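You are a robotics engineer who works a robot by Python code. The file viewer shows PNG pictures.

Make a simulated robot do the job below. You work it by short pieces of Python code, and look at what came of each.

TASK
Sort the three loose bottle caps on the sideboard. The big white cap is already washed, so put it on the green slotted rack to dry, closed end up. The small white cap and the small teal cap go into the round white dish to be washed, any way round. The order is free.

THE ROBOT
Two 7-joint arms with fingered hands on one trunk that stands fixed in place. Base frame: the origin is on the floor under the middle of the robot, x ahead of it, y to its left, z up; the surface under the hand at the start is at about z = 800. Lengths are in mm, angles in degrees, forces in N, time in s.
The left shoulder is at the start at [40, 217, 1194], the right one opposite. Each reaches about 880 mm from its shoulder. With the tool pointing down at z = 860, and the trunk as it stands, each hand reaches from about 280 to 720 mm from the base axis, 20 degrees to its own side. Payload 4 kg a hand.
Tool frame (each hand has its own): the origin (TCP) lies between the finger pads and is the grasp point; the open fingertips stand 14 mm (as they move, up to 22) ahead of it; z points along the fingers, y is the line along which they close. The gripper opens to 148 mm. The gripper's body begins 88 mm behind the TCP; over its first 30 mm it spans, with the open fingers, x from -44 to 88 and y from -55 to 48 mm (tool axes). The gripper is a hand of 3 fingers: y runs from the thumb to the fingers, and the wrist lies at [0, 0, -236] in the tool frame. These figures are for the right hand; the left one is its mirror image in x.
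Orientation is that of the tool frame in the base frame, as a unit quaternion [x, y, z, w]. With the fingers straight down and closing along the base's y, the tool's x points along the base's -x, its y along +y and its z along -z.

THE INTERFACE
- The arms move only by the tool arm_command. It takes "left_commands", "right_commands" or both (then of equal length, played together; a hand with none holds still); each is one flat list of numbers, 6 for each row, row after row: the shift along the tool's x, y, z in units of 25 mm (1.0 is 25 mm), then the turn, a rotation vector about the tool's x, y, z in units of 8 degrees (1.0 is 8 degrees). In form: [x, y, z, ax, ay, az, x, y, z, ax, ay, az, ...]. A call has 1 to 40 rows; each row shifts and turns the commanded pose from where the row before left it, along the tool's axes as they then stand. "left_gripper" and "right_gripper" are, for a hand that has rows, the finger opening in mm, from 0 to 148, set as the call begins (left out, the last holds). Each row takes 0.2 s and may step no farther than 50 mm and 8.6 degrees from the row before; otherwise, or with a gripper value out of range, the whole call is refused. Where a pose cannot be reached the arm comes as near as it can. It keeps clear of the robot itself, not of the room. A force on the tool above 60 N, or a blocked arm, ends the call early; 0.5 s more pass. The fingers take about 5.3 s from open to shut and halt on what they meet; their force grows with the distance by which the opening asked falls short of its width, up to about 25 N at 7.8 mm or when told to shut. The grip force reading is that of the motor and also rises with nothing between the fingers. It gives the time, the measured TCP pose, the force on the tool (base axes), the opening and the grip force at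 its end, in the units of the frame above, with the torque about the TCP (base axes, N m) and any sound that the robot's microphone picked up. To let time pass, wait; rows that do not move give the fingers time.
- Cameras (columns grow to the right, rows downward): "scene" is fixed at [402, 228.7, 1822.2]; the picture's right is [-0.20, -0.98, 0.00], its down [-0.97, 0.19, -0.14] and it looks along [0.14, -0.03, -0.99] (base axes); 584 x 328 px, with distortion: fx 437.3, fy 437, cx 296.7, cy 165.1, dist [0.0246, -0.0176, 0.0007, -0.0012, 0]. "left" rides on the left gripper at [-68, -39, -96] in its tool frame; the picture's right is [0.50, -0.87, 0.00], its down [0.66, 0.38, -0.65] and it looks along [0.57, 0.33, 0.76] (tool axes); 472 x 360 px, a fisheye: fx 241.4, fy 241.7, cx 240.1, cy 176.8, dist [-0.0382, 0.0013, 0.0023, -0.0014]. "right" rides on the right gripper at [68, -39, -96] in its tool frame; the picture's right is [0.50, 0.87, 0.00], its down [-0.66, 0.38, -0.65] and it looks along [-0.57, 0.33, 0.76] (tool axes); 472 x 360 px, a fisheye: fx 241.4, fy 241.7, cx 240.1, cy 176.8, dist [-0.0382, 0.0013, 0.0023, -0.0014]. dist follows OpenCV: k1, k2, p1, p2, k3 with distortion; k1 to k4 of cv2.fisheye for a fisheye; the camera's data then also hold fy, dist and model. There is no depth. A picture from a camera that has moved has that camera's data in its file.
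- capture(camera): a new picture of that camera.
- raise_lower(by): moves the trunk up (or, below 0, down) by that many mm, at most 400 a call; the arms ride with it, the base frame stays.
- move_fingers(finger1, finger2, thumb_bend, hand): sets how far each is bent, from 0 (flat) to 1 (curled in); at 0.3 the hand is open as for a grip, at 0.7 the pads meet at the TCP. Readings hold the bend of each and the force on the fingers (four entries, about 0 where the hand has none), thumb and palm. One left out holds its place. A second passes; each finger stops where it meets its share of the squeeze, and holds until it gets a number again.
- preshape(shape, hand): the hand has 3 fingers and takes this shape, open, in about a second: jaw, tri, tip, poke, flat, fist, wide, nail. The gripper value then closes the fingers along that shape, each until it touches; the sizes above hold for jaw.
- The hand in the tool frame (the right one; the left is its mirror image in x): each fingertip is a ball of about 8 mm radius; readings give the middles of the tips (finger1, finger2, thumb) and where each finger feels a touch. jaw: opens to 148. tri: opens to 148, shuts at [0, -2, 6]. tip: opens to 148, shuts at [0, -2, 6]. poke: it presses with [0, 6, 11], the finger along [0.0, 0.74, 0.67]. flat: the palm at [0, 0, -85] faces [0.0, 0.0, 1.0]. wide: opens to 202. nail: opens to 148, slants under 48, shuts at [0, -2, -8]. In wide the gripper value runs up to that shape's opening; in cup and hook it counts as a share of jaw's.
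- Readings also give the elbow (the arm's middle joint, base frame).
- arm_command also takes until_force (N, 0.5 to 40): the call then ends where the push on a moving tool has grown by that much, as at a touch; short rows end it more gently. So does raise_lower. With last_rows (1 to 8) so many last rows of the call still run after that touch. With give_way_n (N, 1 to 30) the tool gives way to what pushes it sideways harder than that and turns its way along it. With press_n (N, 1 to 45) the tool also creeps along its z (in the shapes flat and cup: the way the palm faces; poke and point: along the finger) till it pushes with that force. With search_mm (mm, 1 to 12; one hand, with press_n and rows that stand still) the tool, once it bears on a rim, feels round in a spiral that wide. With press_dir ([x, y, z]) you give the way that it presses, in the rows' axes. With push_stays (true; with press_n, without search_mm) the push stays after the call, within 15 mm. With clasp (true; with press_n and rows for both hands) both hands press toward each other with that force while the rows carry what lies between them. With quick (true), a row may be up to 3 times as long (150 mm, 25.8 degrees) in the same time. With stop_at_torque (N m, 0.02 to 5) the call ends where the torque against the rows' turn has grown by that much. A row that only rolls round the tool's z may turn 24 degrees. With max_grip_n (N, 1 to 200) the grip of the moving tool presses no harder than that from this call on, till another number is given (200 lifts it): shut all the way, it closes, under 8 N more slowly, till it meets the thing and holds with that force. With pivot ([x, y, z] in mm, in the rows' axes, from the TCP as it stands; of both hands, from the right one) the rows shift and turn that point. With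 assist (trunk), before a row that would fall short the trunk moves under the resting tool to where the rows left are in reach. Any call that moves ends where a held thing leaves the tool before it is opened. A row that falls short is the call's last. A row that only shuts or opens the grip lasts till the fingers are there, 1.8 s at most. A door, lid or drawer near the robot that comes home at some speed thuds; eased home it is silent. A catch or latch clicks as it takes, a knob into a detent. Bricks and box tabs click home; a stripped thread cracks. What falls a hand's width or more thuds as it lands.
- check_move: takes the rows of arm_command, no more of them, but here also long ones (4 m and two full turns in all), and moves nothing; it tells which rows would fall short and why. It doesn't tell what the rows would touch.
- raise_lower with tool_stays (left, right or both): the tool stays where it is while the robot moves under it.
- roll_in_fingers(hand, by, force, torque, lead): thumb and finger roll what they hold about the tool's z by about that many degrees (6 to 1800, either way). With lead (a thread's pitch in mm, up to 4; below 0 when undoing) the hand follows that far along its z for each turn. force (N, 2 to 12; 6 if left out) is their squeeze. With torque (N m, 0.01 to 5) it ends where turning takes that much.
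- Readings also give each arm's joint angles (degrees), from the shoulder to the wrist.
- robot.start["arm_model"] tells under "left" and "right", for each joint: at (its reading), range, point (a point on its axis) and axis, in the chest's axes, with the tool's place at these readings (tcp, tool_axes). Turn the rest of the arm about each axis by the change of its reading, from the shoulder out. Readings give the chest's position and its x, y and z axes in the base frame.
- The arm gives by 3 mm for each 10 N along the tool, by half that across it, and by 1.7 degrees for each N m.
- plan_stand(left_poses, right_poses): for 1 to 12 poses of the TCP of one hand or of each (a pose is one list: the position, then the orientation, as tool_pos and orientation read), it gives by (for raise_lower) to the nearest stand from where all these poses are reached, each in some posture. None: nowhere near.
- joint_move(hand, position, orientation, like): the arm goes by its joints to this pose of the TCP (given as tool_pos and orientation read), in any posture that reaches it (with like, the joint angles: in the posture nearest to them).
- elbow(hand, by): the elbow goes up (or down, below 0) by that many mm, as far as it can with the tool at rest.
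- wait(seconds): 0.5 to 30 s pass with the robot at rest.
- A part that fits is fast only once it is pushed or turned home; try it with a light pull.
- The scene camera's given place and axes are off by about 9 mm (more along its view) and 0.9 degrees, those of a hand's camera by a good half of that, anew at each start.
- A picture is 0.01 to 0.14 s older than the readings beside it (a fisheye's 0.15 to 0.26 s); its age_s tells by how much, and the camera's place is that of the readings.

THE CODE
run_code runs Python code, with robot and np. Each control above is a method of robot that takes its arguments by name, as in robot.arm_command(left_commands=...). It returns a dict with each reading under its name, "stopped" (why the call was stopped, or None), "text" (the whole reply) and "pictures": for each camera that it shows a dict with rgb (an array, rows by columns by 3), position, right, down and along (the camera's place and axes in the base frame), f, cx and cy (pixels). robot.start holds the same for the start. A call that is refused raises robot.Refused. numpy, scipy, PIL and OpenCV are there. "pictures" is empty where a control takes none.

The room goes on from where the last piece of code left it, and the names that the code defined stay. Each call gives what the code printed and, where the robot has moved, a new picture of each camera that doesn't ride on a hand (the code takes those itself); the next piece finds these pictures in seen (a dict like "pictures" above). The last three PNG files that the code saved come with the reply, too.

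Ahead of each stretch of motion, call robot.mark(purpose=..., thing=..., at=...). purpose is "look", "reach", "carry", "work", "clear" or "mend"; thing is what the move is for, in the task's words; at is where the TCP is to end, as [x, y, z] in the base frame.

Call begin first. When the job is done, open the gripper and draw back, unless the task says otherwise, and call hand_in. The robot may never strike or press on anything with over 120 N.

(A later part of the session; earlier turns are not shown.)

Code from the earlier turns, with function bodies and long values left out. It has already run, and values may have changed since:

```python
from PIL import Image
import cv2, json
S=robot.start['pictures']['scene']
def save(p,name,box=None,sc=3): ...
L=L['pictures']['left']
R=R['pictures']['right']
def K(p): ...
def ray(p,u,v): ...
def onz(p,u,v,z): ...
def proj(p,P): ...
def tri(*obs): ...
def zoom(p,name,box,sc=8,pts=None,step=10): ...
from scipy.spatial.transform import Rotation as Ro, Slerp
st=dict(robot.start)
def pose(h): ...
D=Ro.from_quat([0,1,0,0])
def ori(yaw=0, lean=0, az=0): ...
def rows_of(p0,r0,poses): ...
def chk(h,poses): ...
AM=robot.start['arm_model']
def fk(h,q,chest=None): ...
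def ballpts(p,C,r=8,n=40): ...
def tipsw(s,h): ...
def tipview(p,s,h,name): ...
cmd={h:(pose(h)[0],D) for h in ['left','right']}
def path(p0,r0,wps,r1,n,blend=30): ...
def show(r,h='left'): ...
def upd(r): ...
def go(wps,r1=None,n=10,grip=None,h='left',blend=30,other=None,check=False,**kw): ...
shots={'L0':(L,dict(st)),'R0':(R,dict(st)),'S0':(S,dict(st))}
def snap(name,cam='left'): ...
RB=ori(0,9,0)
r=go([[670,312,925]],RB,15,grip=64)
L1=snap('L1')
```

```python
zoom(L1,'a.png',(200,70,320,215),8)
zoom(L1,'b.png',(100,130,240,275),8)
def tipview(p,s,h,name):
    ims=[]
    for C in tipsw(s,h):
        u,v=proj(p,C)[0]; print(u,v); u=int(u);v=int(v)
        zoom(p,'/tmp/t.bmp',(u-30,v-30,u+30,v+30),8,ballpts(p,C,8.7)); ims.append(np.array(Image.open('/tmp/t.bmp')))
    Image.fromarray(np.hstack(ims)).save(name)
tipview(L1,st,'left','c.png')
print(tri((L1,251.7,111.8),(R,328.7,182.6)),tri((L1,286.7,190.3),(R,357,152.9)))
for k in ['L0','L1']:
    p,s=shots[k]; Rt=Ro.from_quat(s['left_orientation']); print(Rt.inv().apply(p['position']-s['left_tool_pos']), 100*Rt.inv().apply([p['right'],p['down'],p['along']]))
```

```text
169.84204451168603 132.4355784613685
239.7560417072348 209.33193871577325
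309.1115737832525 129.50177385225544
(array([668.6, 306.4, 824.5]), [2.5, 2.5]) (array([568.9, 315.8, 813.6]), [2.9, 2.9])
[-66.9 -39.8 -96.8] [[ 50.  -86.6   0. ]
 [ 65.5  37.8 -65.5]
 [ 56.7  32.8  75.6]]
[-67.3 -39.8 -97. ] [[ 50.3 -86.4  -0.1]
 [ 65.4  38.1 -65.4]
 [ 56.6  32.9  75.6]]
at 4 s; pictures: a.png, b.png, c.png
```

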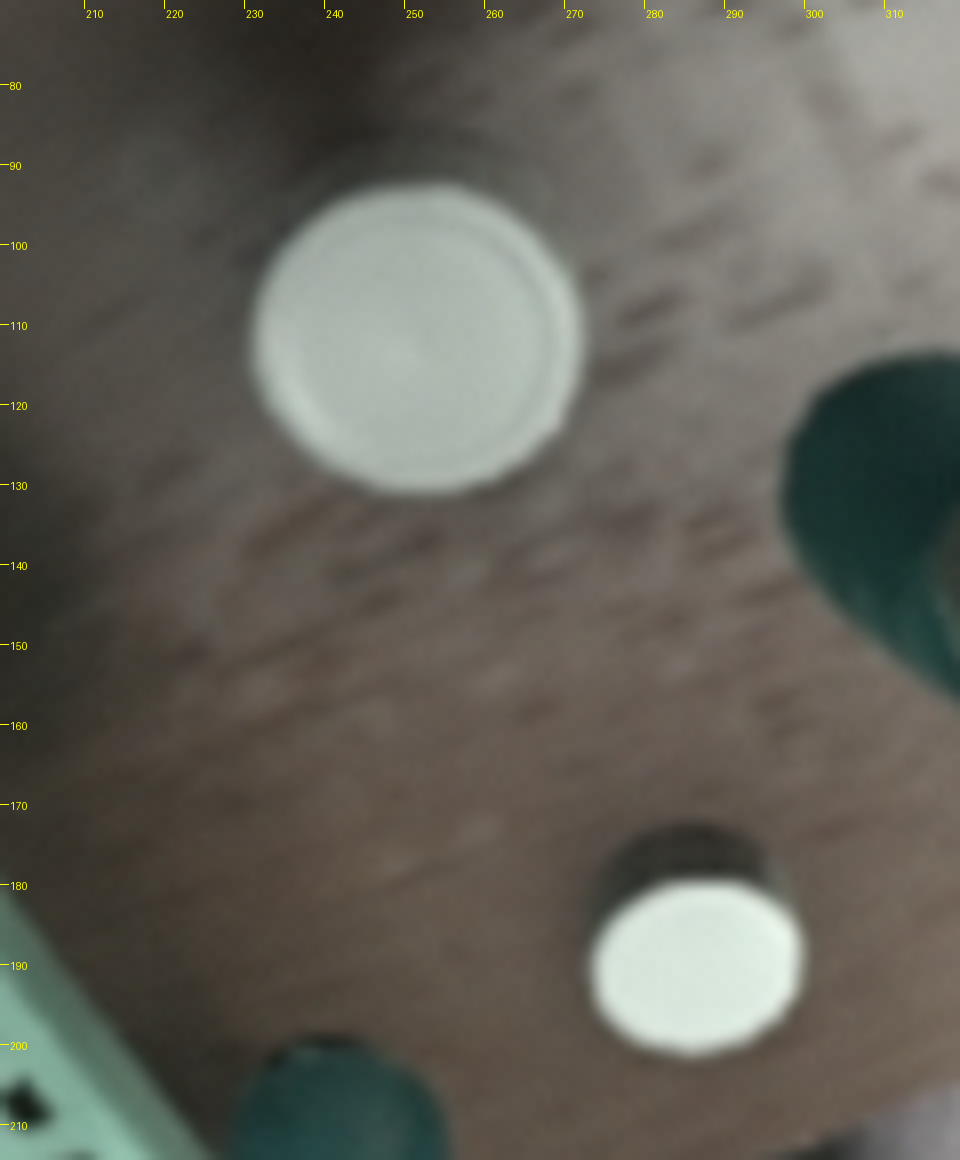

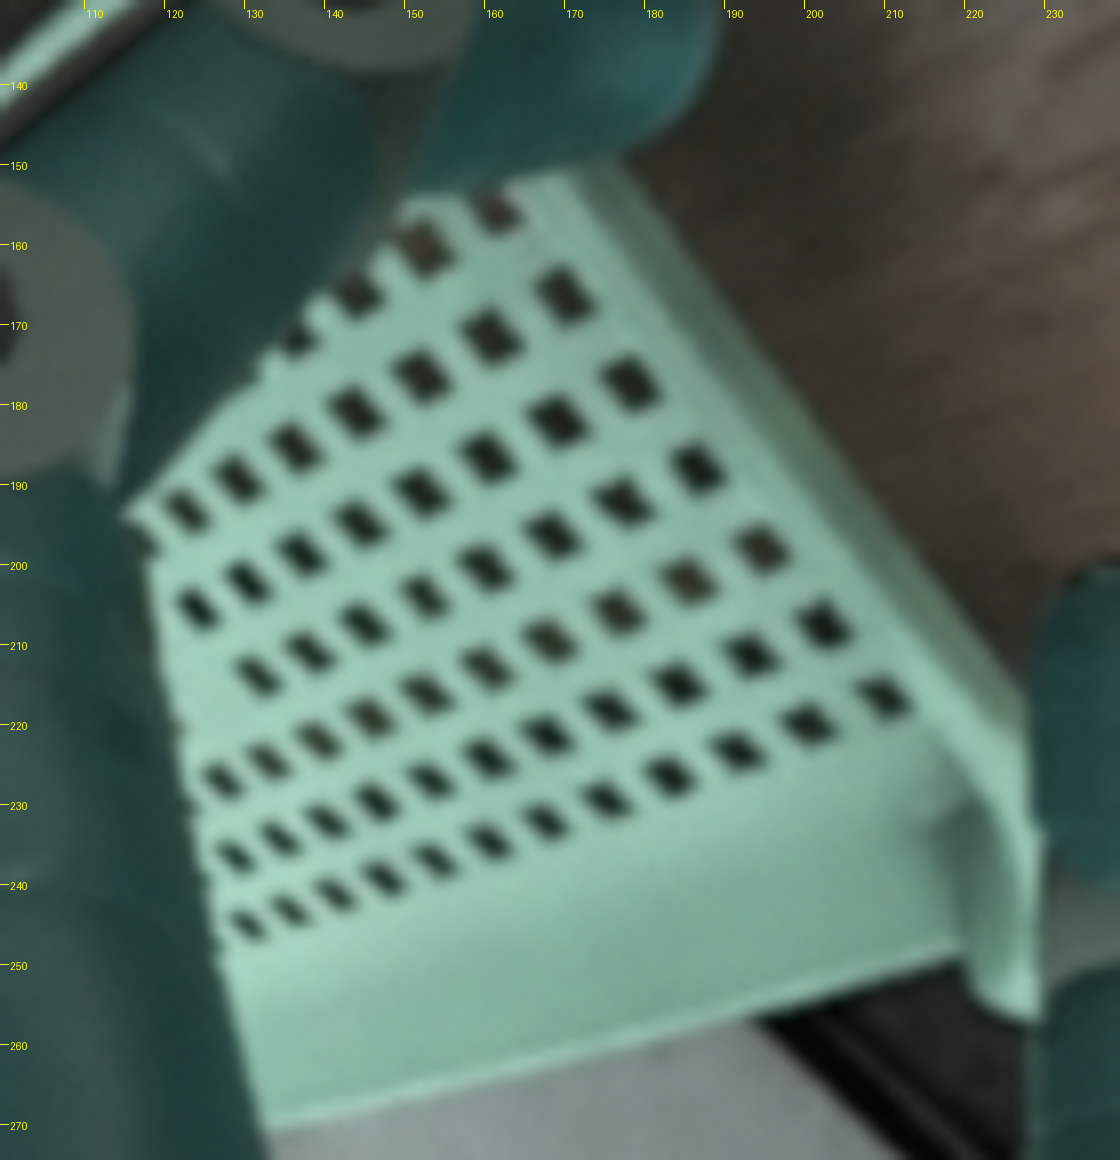

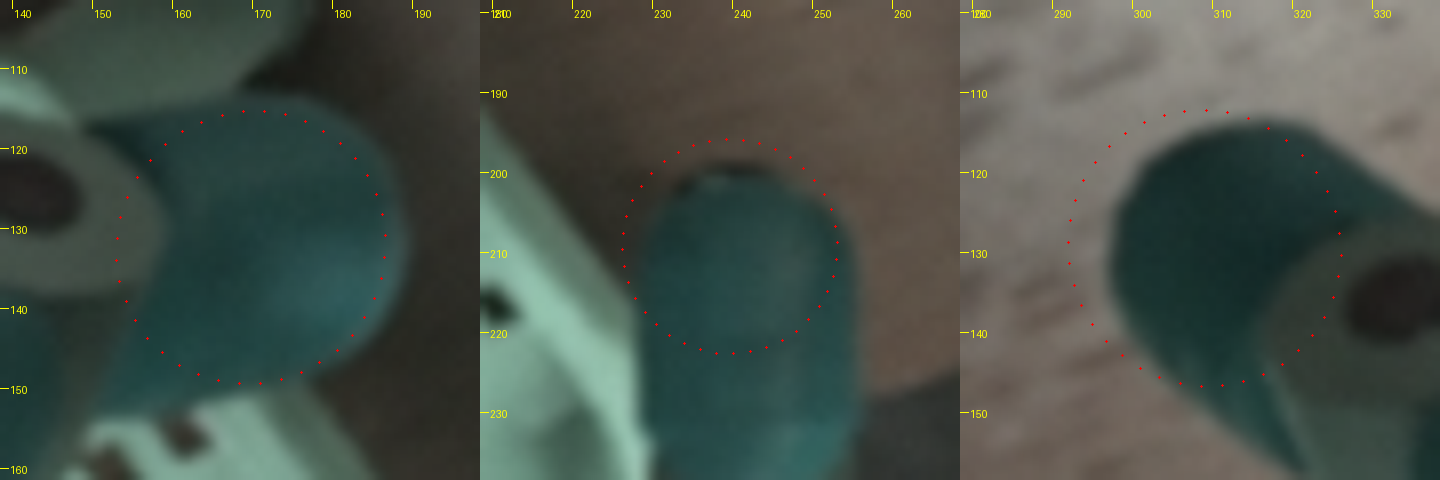

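```python
from scipy.optimize import least_squares
def corr(p,x):
    B=np.stack([p['right'],p['down'],p['along']],1)
    B2=B@Ro.from_rotvec(np.radians(x[3:6])).as_matrix()
    q=dict(p); q['position']=p['position']+B@x[:3]; q['right'],q['down'],q['along']=B2.T; return q
def blob(p,u,v,r=3):
    g=p['rgb'].astype(float).mean(2)
    for _ in range(4):
        w=cv2.getRectSubPix(g.astype(np.float32),(2*r+1,2*r+1),(float(u),float(v)))
        w=np.clip(w.max()*0.8-w,0,None); yy,xx=np.mgrid[-r:r+1,-r:r+1]; w=w*(xx**2+yy**2<=r*r+1)
        u+=(w*xx).sum()/w.sum(); v+=(w*yy).sum()/w.sum()
    return u,v
grid=[('L1',0,0,210,216.8),('L1',0,2,194.7,198.2),('L1',0,5,170,166.7),('L1',9,0,135.8,243.4),('L1',7,3,131.8,214.2),('L1',6,5,122.7,193.5),('L1',4,0,175.3,229.6),
 ('L0',16,0,53.8,53.8),('L0',8,0,91.6,7.7),('L0',16,5,35,27),('L0',12,0,70.6,31.5),('L0',13,5,46.4,9.8),('L0',11,3,62.8,8.5),
 ('S0',0,0,204.3,153),('S0',0,7,196.4,110),('S0',16,0,112.3,171.2),('S0',16,7,105.5,127.7),('S0',7,3,161.3,142.3)]
grid=[(n,i,j,*blob(shots[n][0],u,v,2 if n=='S0' else 3)) for n,i,j,u,v in grid]
pts={'big':[('S0',239.5,111.4),('R0',328.7,182.6),('L1',251.7,111.8)],
 'small':[('S0',244,155.1),('R0',357,152.9),('L1',286.5,190.2)],
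 'teal':[('S0',272.6,145),('R0',335,142.6)],
 'fr':[('S0',200.6,92.8),('R0',339,216.3)],'nr':[('S0',213,160.3),('R0',383,176.8)],
 'nl':[('S0',97,183.2),('L0',42.7,80.3)],'fl':[('S0',87,115),('L1',37.3,215.3)],
 'dish':[('S0',364.7,115),('R0',244.7,105)]}
tipobs=[('L0',0,100.2,99.5),('L0',1,242,248.5),('L0',2,385,100),('L1',0,172.3,131),('L1',1,242,212),('L1',2,314,131),
 ('R0',0,380.8,102),('R0',1,240.5,247.5),('R0',2,100.7,101.5)]
def gp(g,i,j):
    a=np.radians(g[3]); return np.array([g[0],g[1],g[2]])+i*g[4]*np.array([-np.sin(a),np.cos(a),0])+j*g[5]*np.array([np.cos(a),np.sin(a),0])
def ba():
    global CAM,PT,G
    names=list(pts); sn=list(shots)
    x0=np.r_[np.zeros(18),[590,405,835,0,13,13],np.concatenate([tri(*[(shots[n][0],u,v) for n,u,v in pts[k]])[0] for k in names]),np.zeros(6*len(sn))]
    o=24+3*len(names)
    def cams(x): return {n:corr(shots[n][0],x[{'S':0,'L':6,'R':12}[n[0]]:][:6]+(n[0]!='S')*x[o+6*k:o+6*k+6]) for k,n in enumerate(sn)}
    def f(x):
        c=cams(x); r=[x[:18]/np.r_[4,4,7,.55,.55,.55,[3,3,3,.35,.35,.35]*2], x[o:]/np.tile([.4,.4,.4,.1,.1,.1],len(sn))]
        for n,i,j,u,v in grid: r.append((proj(c[n],gp(x[18:24],i,j))[0]-[u,v])/.4)
        for k,nm in enumerate(names):
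            for n,u,v in pts[nm]: r.append((proj(c[n],x[24+3*k:27+3*k])[0]-[u,v])/.5)
        for n,i,u,v in tipobs: r.append((proj(c[n],tipsw(shots[n][1],'left' if n[0]=='L' else 'right')[i])[0]-[u,v])/1.3)
        return np.concatenate(r)
    s=least_squares(f,x0); x=s.x; sd=np.sqrt(np.diag(np.linalg.inv(s.jac.T@s.jac)))
    print('chi2',2*s.cost,'dof',len(s.fun)-len(x),'max',abs(s.fun).max()); print(x[:18].reshape(3,6)); print('grid',x[18:24],sd[18:24])
    CAM=cams(x);G=x[18:24];PT={nm:x[24+3*k:27+3*k] for k,nm in enumerate(names)}
    for k,nm in enumerate(names): print(nm,PT[nm],sd[24+3*k:27+3*k])
    return s
s=ba()
def circ(C,r,z=None,n=48):
    t=np.linspace(0,2*np.pi,n,endpoint=False); return np.stack([C[0]+r*np.cos(t),C[1]+r*np.sin(t),np.full(n,C[2] if z is None else z)],1)
c=CAM['L1']
print('d big',np.linalg.norm(onz(c,231,112,PT['big'][2])-onz(c,272.4,112,PT['big'][2])),'d small',np.linalg.norm(onz(c,273.3,190.5,PT['small'][2])-onz(c,299.7,189.5,PT['small'][2])))
```

```text
chi2 264.2006196700586 dof 60 max 9.97864880687331
[[ 1.8  2.6 -2.7 -1.   0.   0.3]
 [-3.7 -0.2  2.5  0.3  0.6  0. ]
 [ 0.9 -0.3 -0.5 -0.2  0.3  0. ]]
grid [587.3 403.6 835.   -0.4  13.3  14.6] [0.9 0.7 1.2 0.2 0.1 0.1]
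big [668.5 308.4 826.3] [0.8 0.7 2.3]
small [568.4 318.2 812.8] [1.2 0.8 1.7]
teal [578.4 248.3 814.1] [1.4 1.5 3.3]
fr [717.2 382.3 868. ] [1.6 1.6 3.2]
nr [561.  382.4 868.8] [1.3 1.6 2.9]
nl [562.2 638.7 867.6] [1.6 2.6 3.3]
fl [714.5 635.9 870.5] [1.3 2.  2.1]
dish [597.8  27.9 845.6] [1.9 1.2 4.7]
d big 36.372731434941514 d small 29.712921792503547
at 4 s; pictures: none, as the robot has not moved
```

```python
for n,i,j,u,v in grid: print(n,i,j,round(u,1),round(v,1),proj(CAM[n],gp(G,i,j))[0]-[u,v])
allg=np.array([gp(G,i,j) for i in range(17) for j in range(8)])
zoom(S,'a.png',(75,80,230,200),8,proj(CAM['S0'],allg))
```

```text
L1 0 0 210.1 216.8 [-0.3  0.5]
L1 0 2 194.9 198.2 [0.  0.2]
L1 0 5 170.1 166.6 [ 0.4 -0.2]
L1 9 0 135.8 243.4 [ 4.  -1.4]
L1 7 3 131.8 214.1 [-1.3  0.2]
L1 6 5 122.8 193.4 [-1.1  0. ]
L1 4 0 175.3 229.6 [-0.9  0.5]
L0 16 0 53.7 54.0 [-1.  -0.2]
L0 8 0 91.6 7.8 [-0.  -0.4]
L0 16 5 34.8 27.1 [-0.7 -0.7]
L0 12 0 70.6 31.5 [-0.6 -0.2]
L0 13 5 43.5 6.7 [2.5 2.4]
L0 11 3 62.8 8.5 [-0.2 -0.6]
S0 0 0 204.5 153.1 [ 0.1 -0.1]
S0 0 7 196.5 109.9 [0.5 0.1]
S0 16 0 112.3 171.4 [-0.5 -0.3]
S0 16 7 105.5 127.8 [-0.3 -0.3]
S0 7 3 161.2 142.4 [-0.  -0.2]
at 4 s; pictures: a.png
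```

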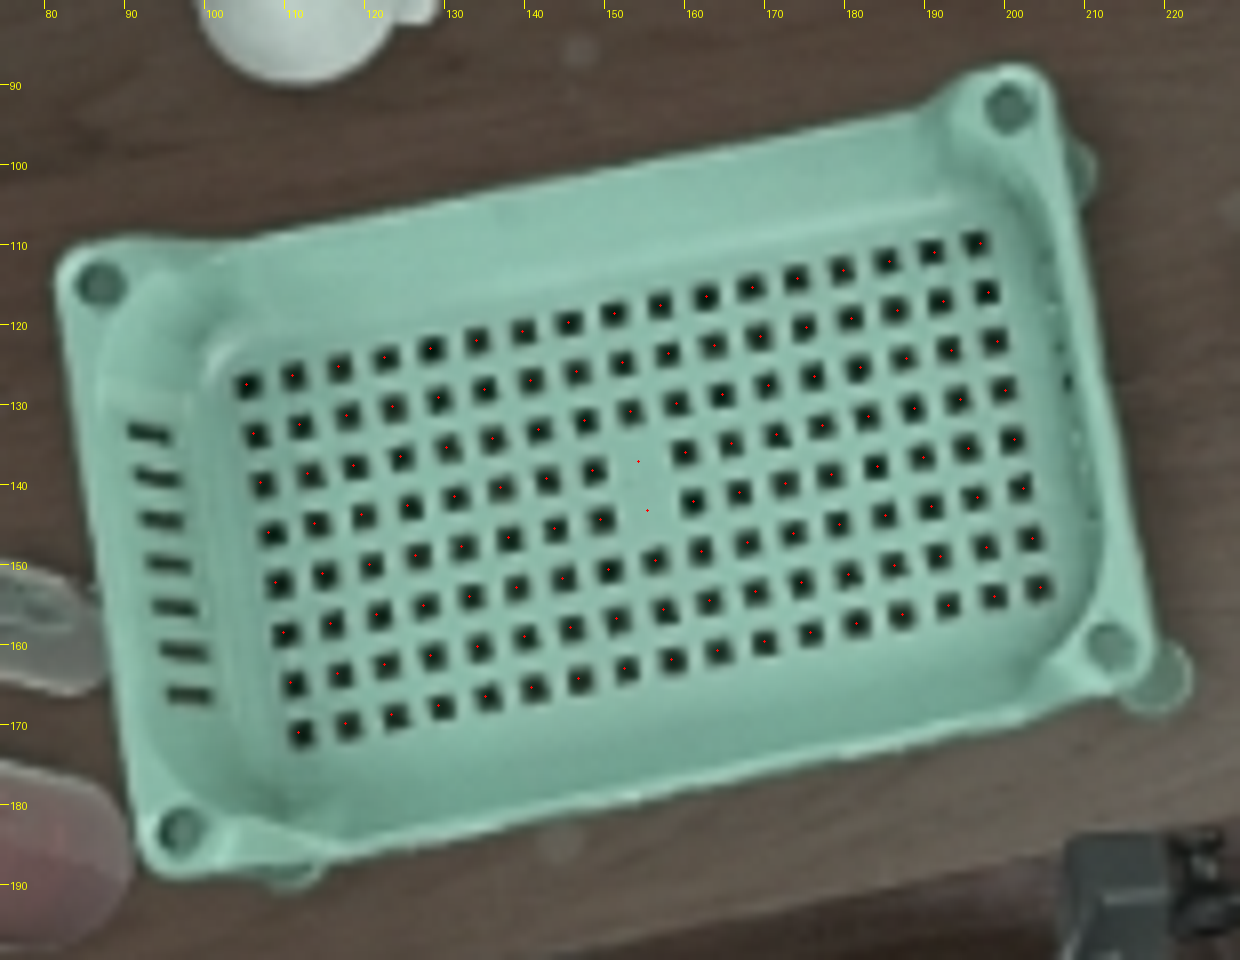

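```python
grid=[(n,10 if (n,i,j)==('L1',9,0) else i,j,u,v) for n,i,j,u,v in grid if (n,i,j)!=('L0',13,5)]
s=ba()
c=CAM['L1']
for nm,r,vb in [('big',18.2,85.5),('small',14.9,172.2)]:
    for z in range(792,806,2): print(nm,z,proj(c,circ(PT[nm],r,z))[:,1].min()-vb)
zoom(R,'a.png',(300,120,400,240),8,proj(CAM['R0'],np.vstack([circ(PT[k],r,z,24) for k,r in [('big',18.2),('small',14.9),('teal',13.8)] for z in (None,799)])))
# finger joint places, from the picture (finger 1 lies in a radial plane)
s1=shots['L1'][1];Rt=Ro.from_quat(s1['left_orientation'])
def onfinger(u,v):
    o,d=ray(c,u,v);o=Rt.inv().apply(o-s1['left_tool_pos']);d=Rt.inv().apply(d)
    e=np.array([-.866,.5,0]);nn=np.array([.5,.866,0]);X=o-d*(o@nn)/(d@nn);return round(X@e,1),round(X[2],1)
print([onfinger(*q) for q in [(172,113),(148,117),(124,127),(100,147),(88,152),(70,163),(67,190),(67,250),(80,320)]])
```

```text
chi2 14.659835055332273 dof 58 max 1.6809100941960378
[[ 0.3  2.6  1.2 -0.9  0.   0.3]
 [-2.3 -0.9  2.5  0.   0.1  0.1]
 [ 0.7 -0.5 -0.5 -0.3  0.4  0.1]]
grid [587.8 404.9 835.6  -0.1  13.1  14.6] [1.  0.7 1.2 0.2 0.1 0.1]
big [668.6 309.4 827.3] [0.8 0.7 2.3]
small [568.7 319.8 813.7] [1.2 0.8 1.7]
teal [579. 250. 814.] [1.4 1.5 3.3]
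fr [717.  383.2 869.3] [1.6 1.6 3.2]
nr [561.3 383.3 870. ] [1.3 1.6 2.9]
nl [562.7 637.4 870.4] [1.6 2.6 3.3]
fl [715.5 635.3 873.4] [1.3 2.  2. ]
dish [599.3  29.7 842.2] [1.9 1.2 4.7]
big 792 -1.4231164855380598
big 794 -1.0505087392314607
big 796 -0.6717036827802474
big 798 -0.28654764913611075
big 800 0.10511807387844385
big 802 0.5034574489359045
big 804 0.9086399045028628
small 792 -3.6959465649350705
small 794 -2.793046145378497
small 796 -1.8788828558997182
small 798 -0.9532749507107496
small 800 -0.01603762569092737
small 802 0.9330170119944228
small 804 1.8940799726715056
[(np.float64(44.5), np.float64(22.7)), (np.float64(54.6), np.float64(9.2)), (np.float64(61.7), np.float64(-6.4)), (np.float64(65.2), np.float64(-24.6)), (np.float64(68.2), np.float64(-29.9)), (np.float64(71.7), np.float64(-38.7)), (np.float64(66.6), np.float64(-49.9)), (np.float64(57.3), np.float64(-69.1)), (np.float64(47.7), np.float64(-86.8))]
at 4 s; pictures: a.png
```

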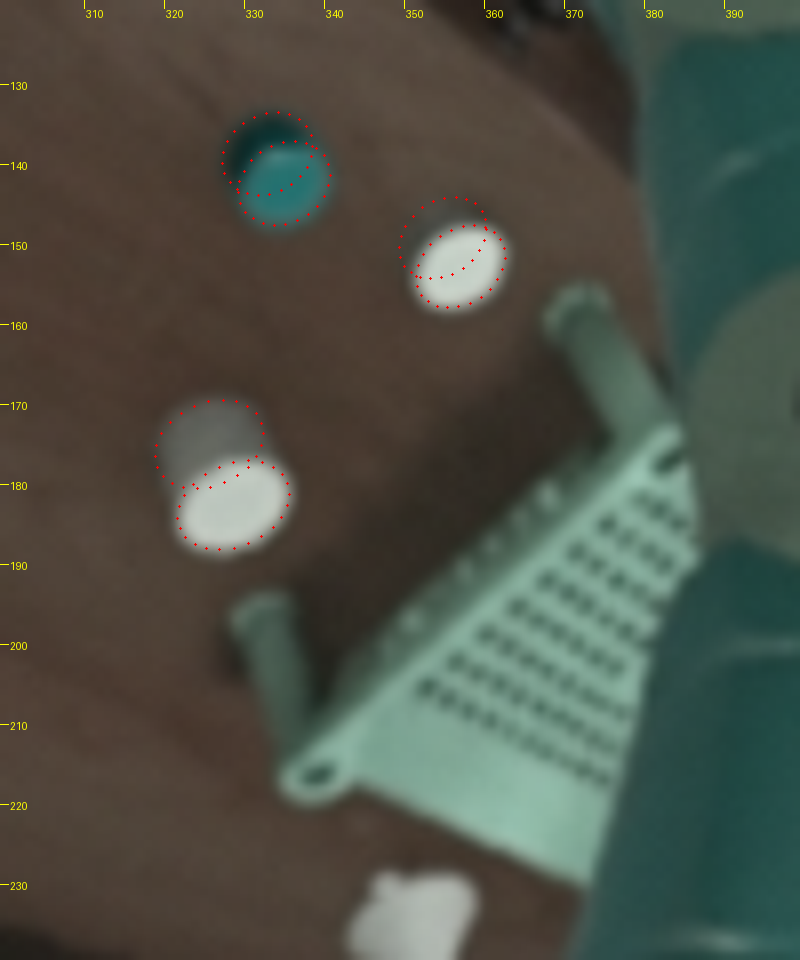

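```python
def sync(h='left'): cmd[h]=(pose(h)[0],cmd[h][1])
def grip(w,n=1,**kw):
    r=robot.arm_command(left_commands=[0.]*6*n,left_gripper=w,**kw);upd(r);show(r);return r
sync()
robot.mark(purpose='reach',thing='big white cap',at=[667.7,309.6,823])
r=go([[667.7,309.6,823]],n=8,grip=54)
if r and not r['stopped'] and np.linalg.norm(pose('left')[0]-[667.7,309.6,823])<3 and np.linalg.norm(r['left_ft_force'])<3:
    r=grip(24,max_grip_n=8); print(r['text'])
L2=snap('L2')
```

```text
t 6.3 stopped None
  tool_pos [668.6, 308.7, 823.2]
  orientation [-0.002, 0.997, 0.001, 0.079]
  ft_force [-0.3, -0.2, 0.2]
  grip_width 54.1
  grasp_force 0.2
  finger forces [0.1, 0.1, 0.0, 0.0, 0.1, 0.0]
  fingertips [[-30.6, 18.2, 6.3], [29.8, 17.4, 5.6], [0.0, -35.5, 5.7]]
  joint angles [69.9, 29.6, -70.4, 51.1, -140.1, 92.5, -97.9]
  elbow [356.4, 372.9, 1091.0]
t 7.2 stopped None
  tool_pos [668.6, 308.8, 823.3]
  orientation [-0.002, 0.997, 0.001, 0.079]
  ft_force [-0.4, 0.5, -0.5]
  grip_width 34.6
  grasp_force 8.6
  finger forces [6.4, 5.7, 0.0, 0.1, 6.0, 0.0]
  fingertips [[-22.3, 11.7, 5.6], [21.4, 12.2, 5.0], [-0.2, -24.3, 5.1]]
  joint angles [69.9, 29.7, -70.4, 51.2, -140.1, 92.5, -97.8]
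  elbow [353.3, 370.3, 1089.7]
time: 7.2
left_tool_pos: [668.6, 308.8, 823.3]
left_orientation: [-0.002, 0.997, 0.001, 0.079]
left_ft_force: [-0.4, 0.5, -0.5]
left_mean force: [0.27, 0.27, -0.28]
left_moment: [-0.01, 0.03, 0.0]
left_grip_width: 34.6
left_grasp_force: 8.6
left_shape: jaw
left_bend: [0.61, 0.61, 0.61]
left_finger forces: [6.4, 5.7, 0.0, 0.1, 6.0, 0.0]
left_fingertips: [[-22.3, 11.7, 5.6], [21.4, 12.2, 5.0], [-0.2, -24.3, 5.1]]
left_touch: [[-17.3, 10.4, 5.0], [15.6, 9.9, 5.6], [-1.2, -17.2, 4.8]]
left_joint angles: [69.9, 29.7, -70.4, 51.2, -140.1, 92.5, -97.8]
left_elbow: [353.3, 370.3, 1089.7]
right_tool_pos: [521.8, -25.9, 1139.0]
right_orientation: [0.0, 1.0, -0.001, -0.002]
right_ft_force: [0.4, 0.4, 0.6]
right_mean force: [-0.04, -0.1, 0.13]
right_moment: [-0.04, 0.01, -0.03]
right_grip_width: 147.9
right_grasp_force: 0.0
right_shape: jaw
right_bend: [0.3, 0.3, 0.3]
right_finger forces: [0.1, 0.1, 0.1, 0.0, 0.1, 0.0]
right_fingertips: [[70.9, 40.7, 6.5], [-71.1, 41.1, 5.7], [-0.3, -82.7, 6.3]]
right_joint angles: [109.8, 12.4, -87.7, 77.1, -116.4, 125.1, 112.8]
right_elbow: [381.2, -265.9, 1319.3]
left joints allow a turn about the tool's z of: [80.0, -280.0]
trunk travel left (down, up): [-365.0, 141.0]
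chest position: [6.5, 0.4, 1194.0]
chest axes: [[1.0, 0.0, -0.0054], [0.0, 1.0, -0.001], [0.0054, 0.001, 1.0]]
at 7 s; pictures: scene, L2.png
```

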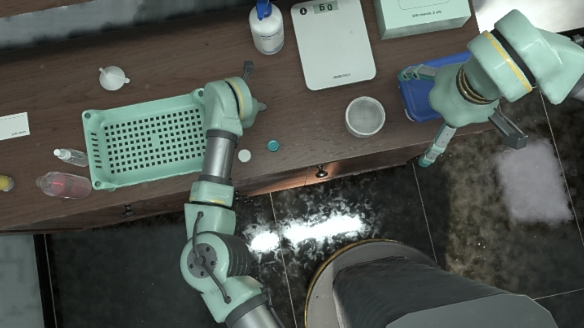

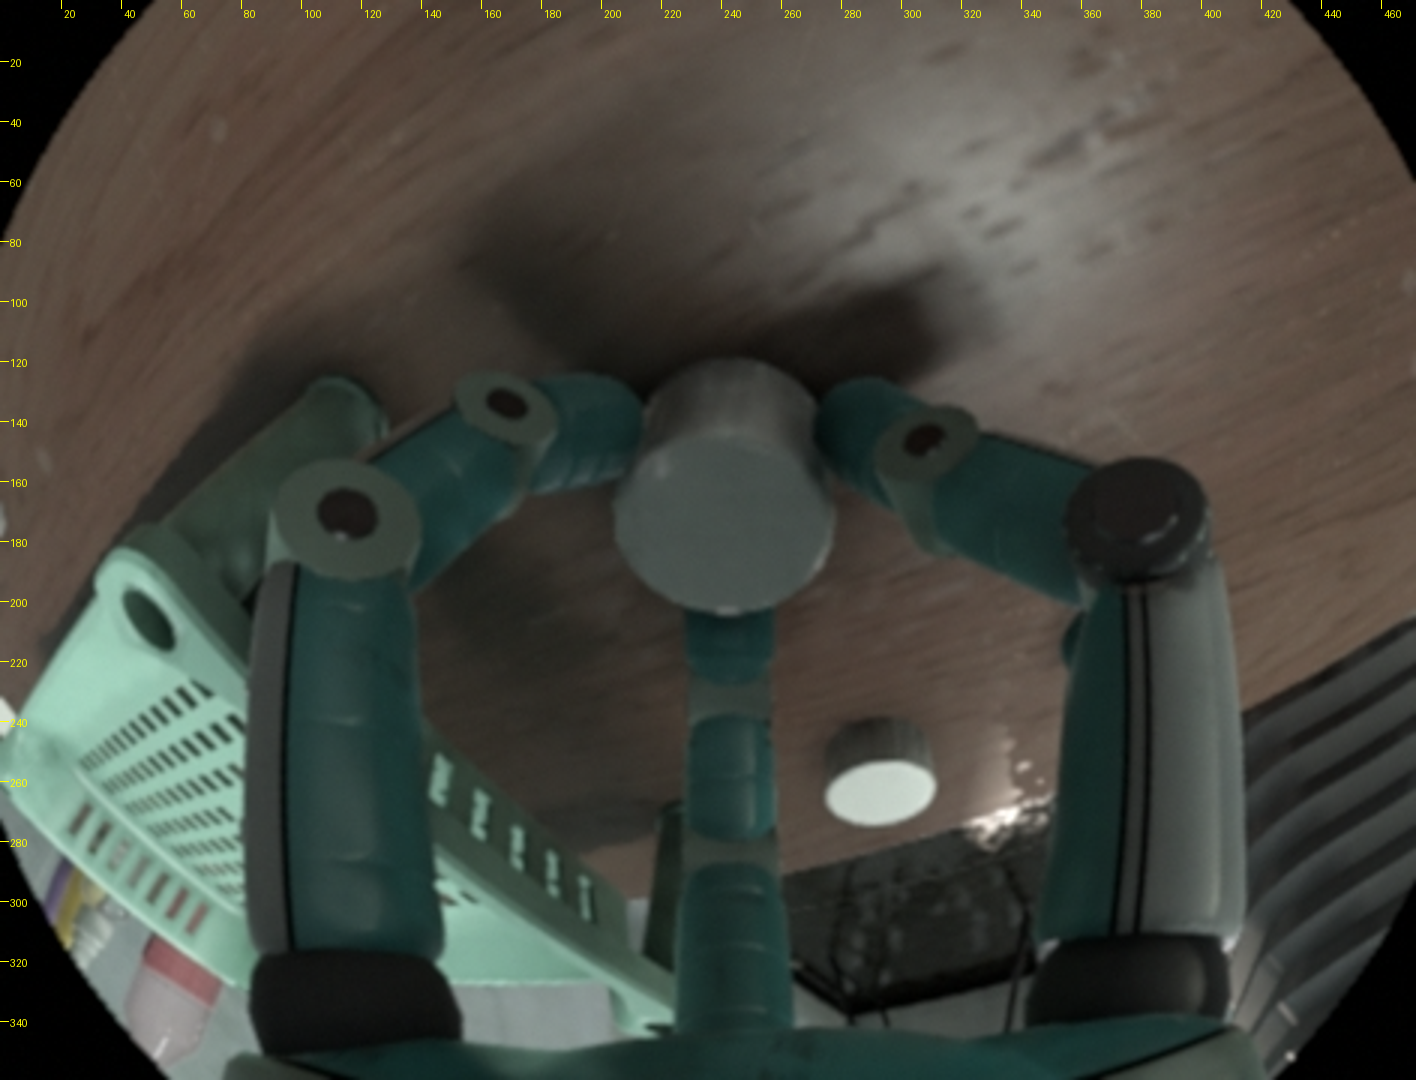

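```python
sync()
robot.mark(purpose='carry',thing='big white cap',at=[637,472,859])
r=go([[668,309,922],[637,472,922],[637,472,868]],n=17,blend=55)
if r and not r['stopped']:
    L3=snap('L3')
    r=go([[637,472,855]],n=8,until_force=2); print(r['text'][:400])
L4=snap('L4')
```

```text
t 11.2 stopped None
  tool_pos [635.7, 474.4, 869.4]
  orientation [-0.001, 0.997, 0.0, 0.078]
  ft_force [0.4, 0.9, -0.3]
  grip_width 34.5
  grasp_force 7.9
  finger forces [6.5, 5.8, 0.0, 0.0, 6.0, 0.1]
  fingertips [[-22.3, 11.7, 5.6], [21.4, 12.2, 5.0], [-0.2, -24.3, 5.1]]
  joint angles [73.9, 43.5, -70.5, 46.1, -132.5, 93.9, -117.2]
  elbow [315.3, 447.9, 1123.8]
t 13.4 stopped stopped in row 8 (left hand): the force on the tool changed by as much as was asked; the commanded pose now lies on the row's line, as far along as the tool got
  tool_pos [635.0, 474.0, 858.8]
  orientation [-0.001, 0.997, 0.0, 0.078]
  ft_force [-0.2, -0.4, 0.8]
  grip_width 34.5
  grasp_force 7.7
  finger forces [6.9, 5.9, 0.0, 0.0, 6.7, 0.0]
  fingertips [[-22.3, 11.7, 5.6], [21.4, 12.2, 5.0], [-0.2, -24.3, 5.1]]
  joint angles [72.9, 43.1, -70.3, 45.4, -132.1, 92.6, -117.0]
  elbow [314.6, 445.2, 1121.0]
time: 13.4
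left_tool_pos: [635.0, 474.0, 858.8]
left_orientation: [-0.001, 0.997, 0.0, 0.078]
left_ft_force: [-0.2, -0.4, 0.8]
left_moment: [-0.01, 0.03, -0.02]
left_grip_width: 34.5
left_grasp_force: 7.7
left_shape: jaw
left_bend: [0.61, 0.62, 0.61]
left_finger forces: [6.9, 5.9, 0.0, 0.0, 6.7, 0.0]
left_fingertips: [[-22.3, 11.7, 5.6], [21.4, 12.2, 5.0], [-0.2, -24.3, 5.1]]
left_touch: [[-17.1,
at 13 s; pictures: scene, L3.png, L4.png
```

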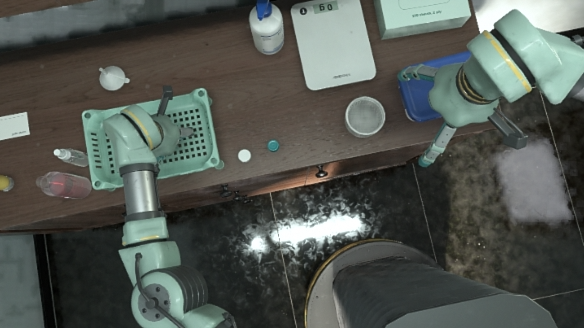

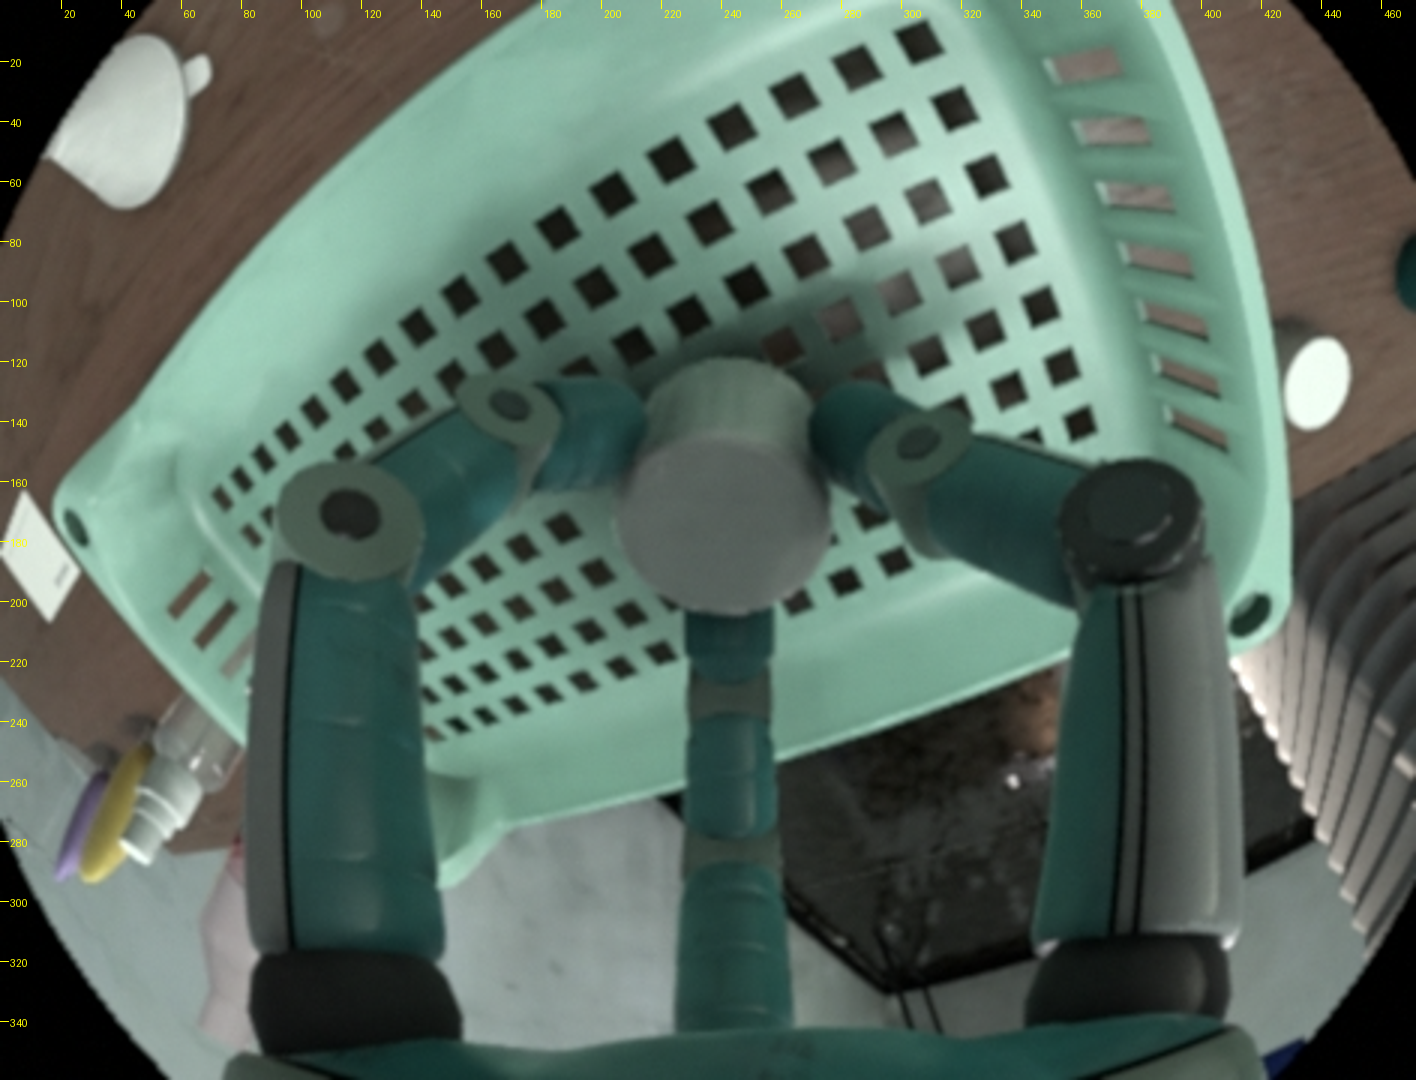

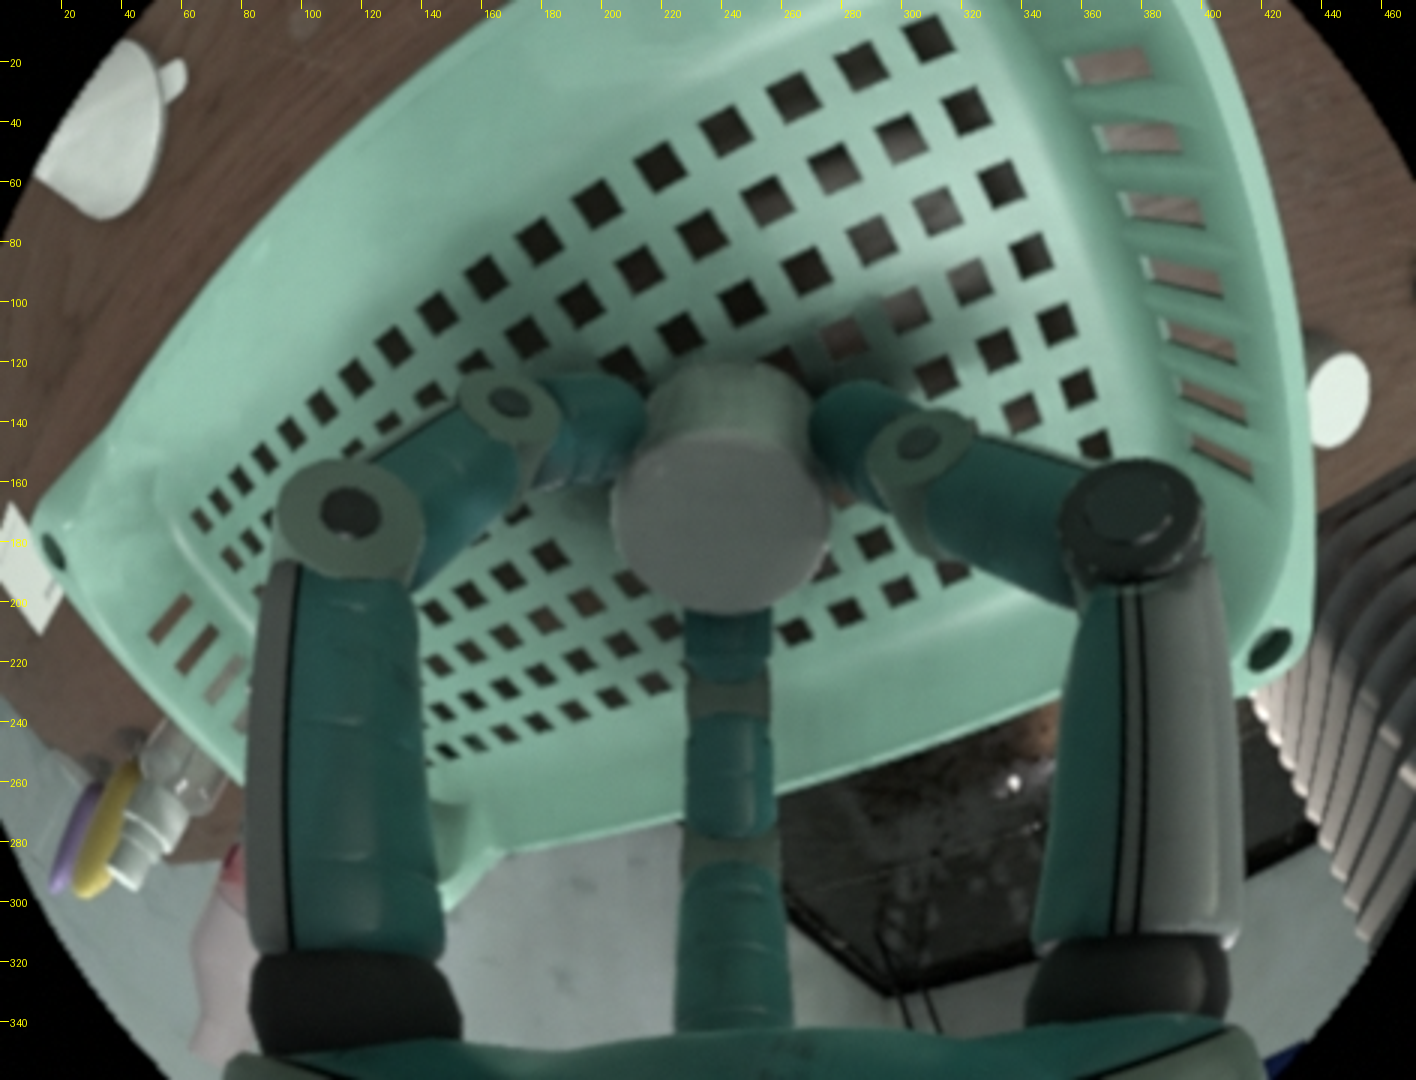

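```python
cmd['left']=(pose('left')[0],RB)
robot.mark(purpose='clear',thing='big white cap',at=[635,474,859])
r=grip(50)
sync()
robot.mark(purpose='reach',thing='small white cap',at=[568.7,319.8,850])
r=go([[635,474,922],[568.7,320.5,922],[568.7,320.5,850]],D,n=16,blend=50,other=[[470,-180,1125]])
print(r['right_tool_pos'],r['right_elbow'])
L5=snap('L5');R1=snap('R1','right')
```

```text
t 14.6 stopped None
  tool_pos [635.3, 474.5, 858.6]
  orientation [-0.001, 0.997, 0.0, 0.078]
  ft_force [0.1, 0.2, 0.1]
  grip_width 49.6
  grasp_force 0.0
  finger forces [0.0, 0.1, 0.0, 0.0, 0.1, 0.0]
  fingertips [[-27.4, 15.7, 6.4], [28.0, 16.2, 6.3], [0.2, -33.1, 6.2]]
  joint angles [72.9, 43.0, -70.3, 45.2, -132.1, 92.5, -117.1]
  elbow [316.9, 441.4, 1117.4]
t 19.2 stopped None
  tool_pos [568.3, 319.0, 849.6]
  orientation [-0.001, 1.0, 0.001, 0.001]
  ft_force [0.2, 1.1, 0.3]
  grip_width 49.9
  grasp_force 0.0
  finger forces [0.0, 0.0, 0.0, 0.1, 0.0, 0.1]
  fingertips [[-29.2, 16.5, 5.8], [28.0, 16.2, 6.3], [0.2, -33.1, 6.2]]
  joint angles [70.7, 42.9, -75.4, 77.1, -138.0, 106.4, -90.9]
  elbow [313.7, 445.8, 1104.1]
[470.2, -182.0, 1126.1] [326.3, -418.6, 1303.6]
at 19 s; pictures: scene, L5.png, R1.png
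```

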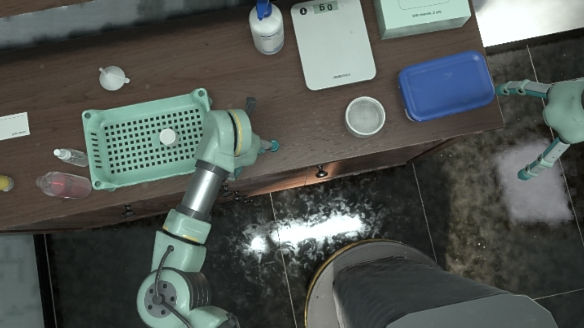

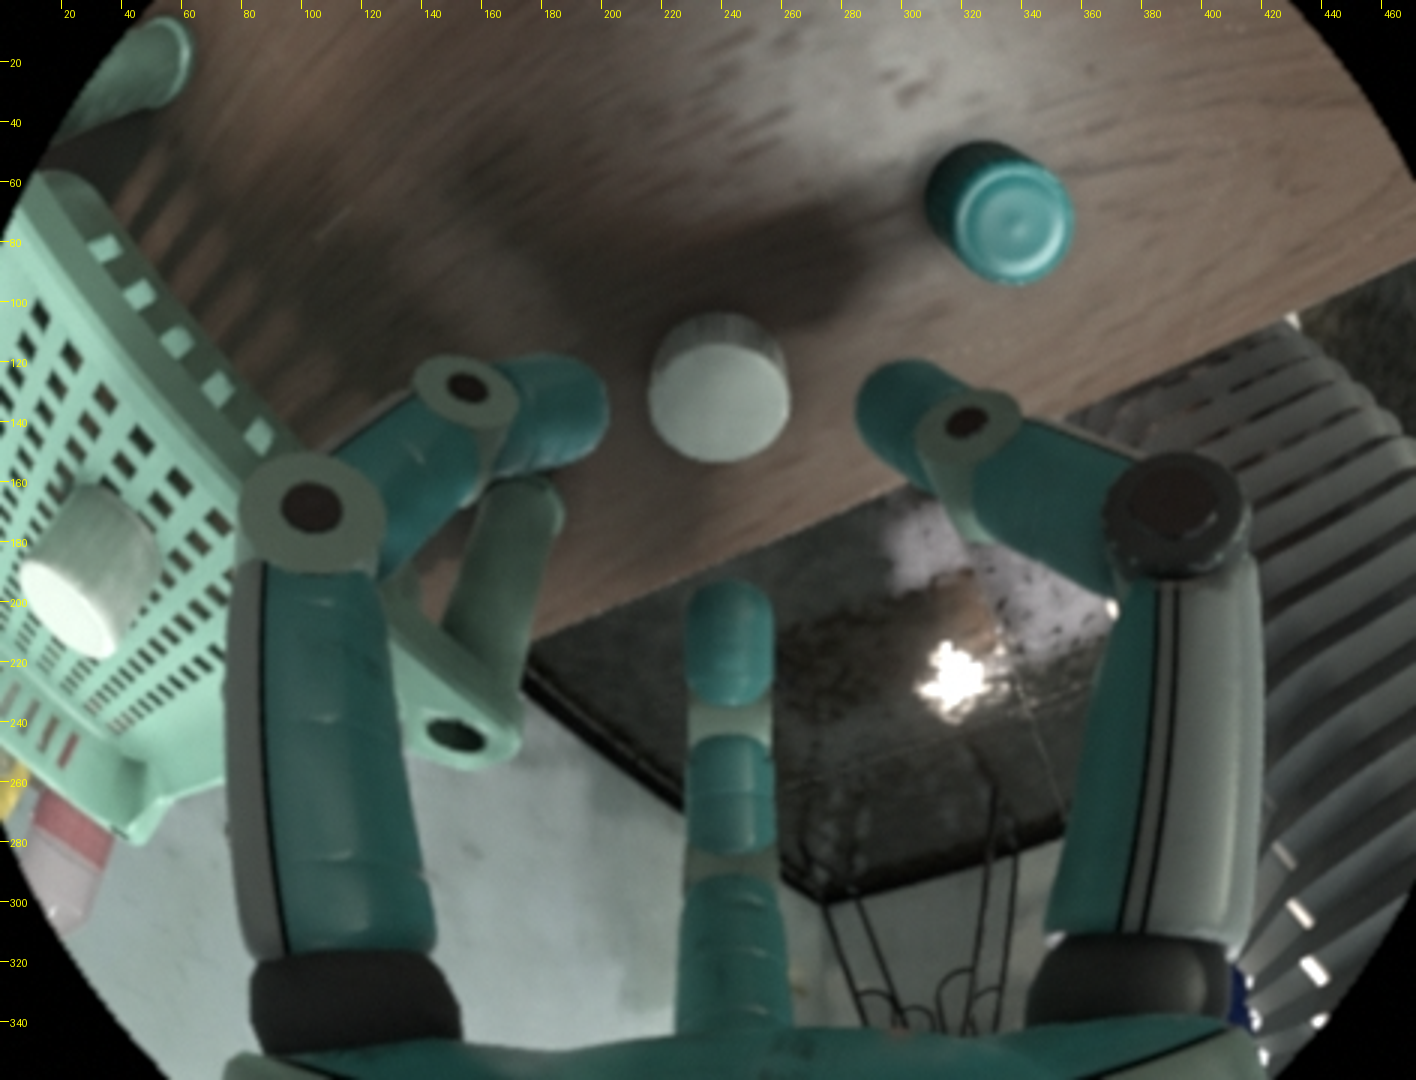

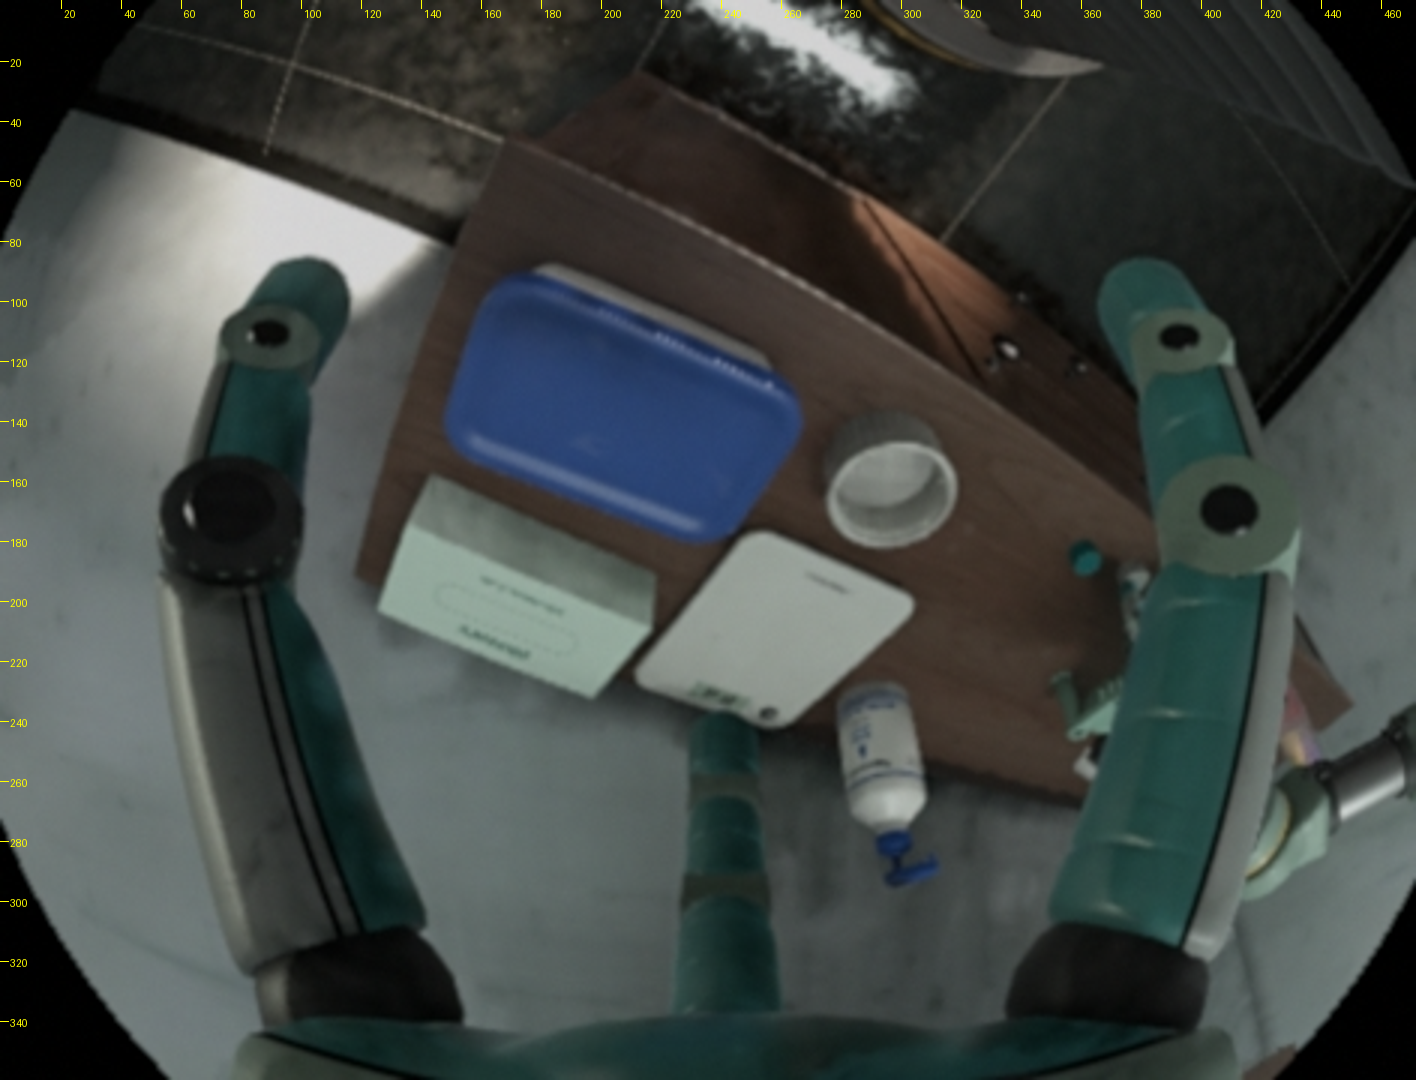

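```python
pts['small']+=[('L2',293,263.7),('L5',239.3,134.6),('L3',438.5,127.3)]
pts['teal']+=[('L5',338.8,74.6),('R1',361.7,187)]
pts['nr']+=[('L5',151.6,244.6),('L3',416.3,204.3)]
pts['fr']+=[('L2',49.3,206)]
pts['fl']+=[('L3',25.3,175.3)]
pts['dish']+=[('R1',296.7,165.3)]
grid+=[(n,i,j,*blob(shots[n][0],u,v,r)) for n,i,j,u,v,r in [('L3',0,7,306,13.3,9),('L3',16,7,73.5,165.6,4),('L3',8,7,153.3,97.8,7),('L3',0,1,359.7,140.8,7)]]
s=ba()
zoom(L5,'a.png',(200,35,370,165),7,proj(CAM['L5'],np.vstack([circ(PT[k],r,z,36) for k,r in [('small',14.9),('teal',13.8)] for z in (None,800)])))
zoom(R1,'b.png',(260,125,330,195),12,proj(CAM['R1'],np.vstack([circ(PT['dish'],44.5),circ(PT['dish'],42,800)])))
```

```text
chi2 35.265815661080296 dof 86 max 2.037044806793915
[[-0.8  2.2  1.9 -0.9  0.1  0.4]
 [-2.2 -0.1  2.2  0.2  0.1  0.3]
 [ 0.7 -0.7 -0.4 -0.3  0.4  0.1]]
grid [588.6 405.  834.7  -0.3  13.1  14.6] [0.7 0.5 0.9 0.1 0.  0.1]
big [669.1 308.8 828. ] [0.7 0.7 1.7]
small [569.5 320.  813.6] [0.7 0.6 1. ]
teal [578.9 249.2 816.4] [0.7 0.6 1.3]
fr [716.1 381.7 871.7] [0.6 1.3 1.1]
nr [562.4 383.3 870.8] [0.7 0.6 0.8]
nl [564.  637.3 869.4] [1.3 2.4 3.1]
fl [717.5 634.9 871.4] [0.9 1.8 1.3]
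dish [598.7  29.7 845.4] [1.3 1.1 2.7]
at 19 s; pictures: a.png, b.png
```

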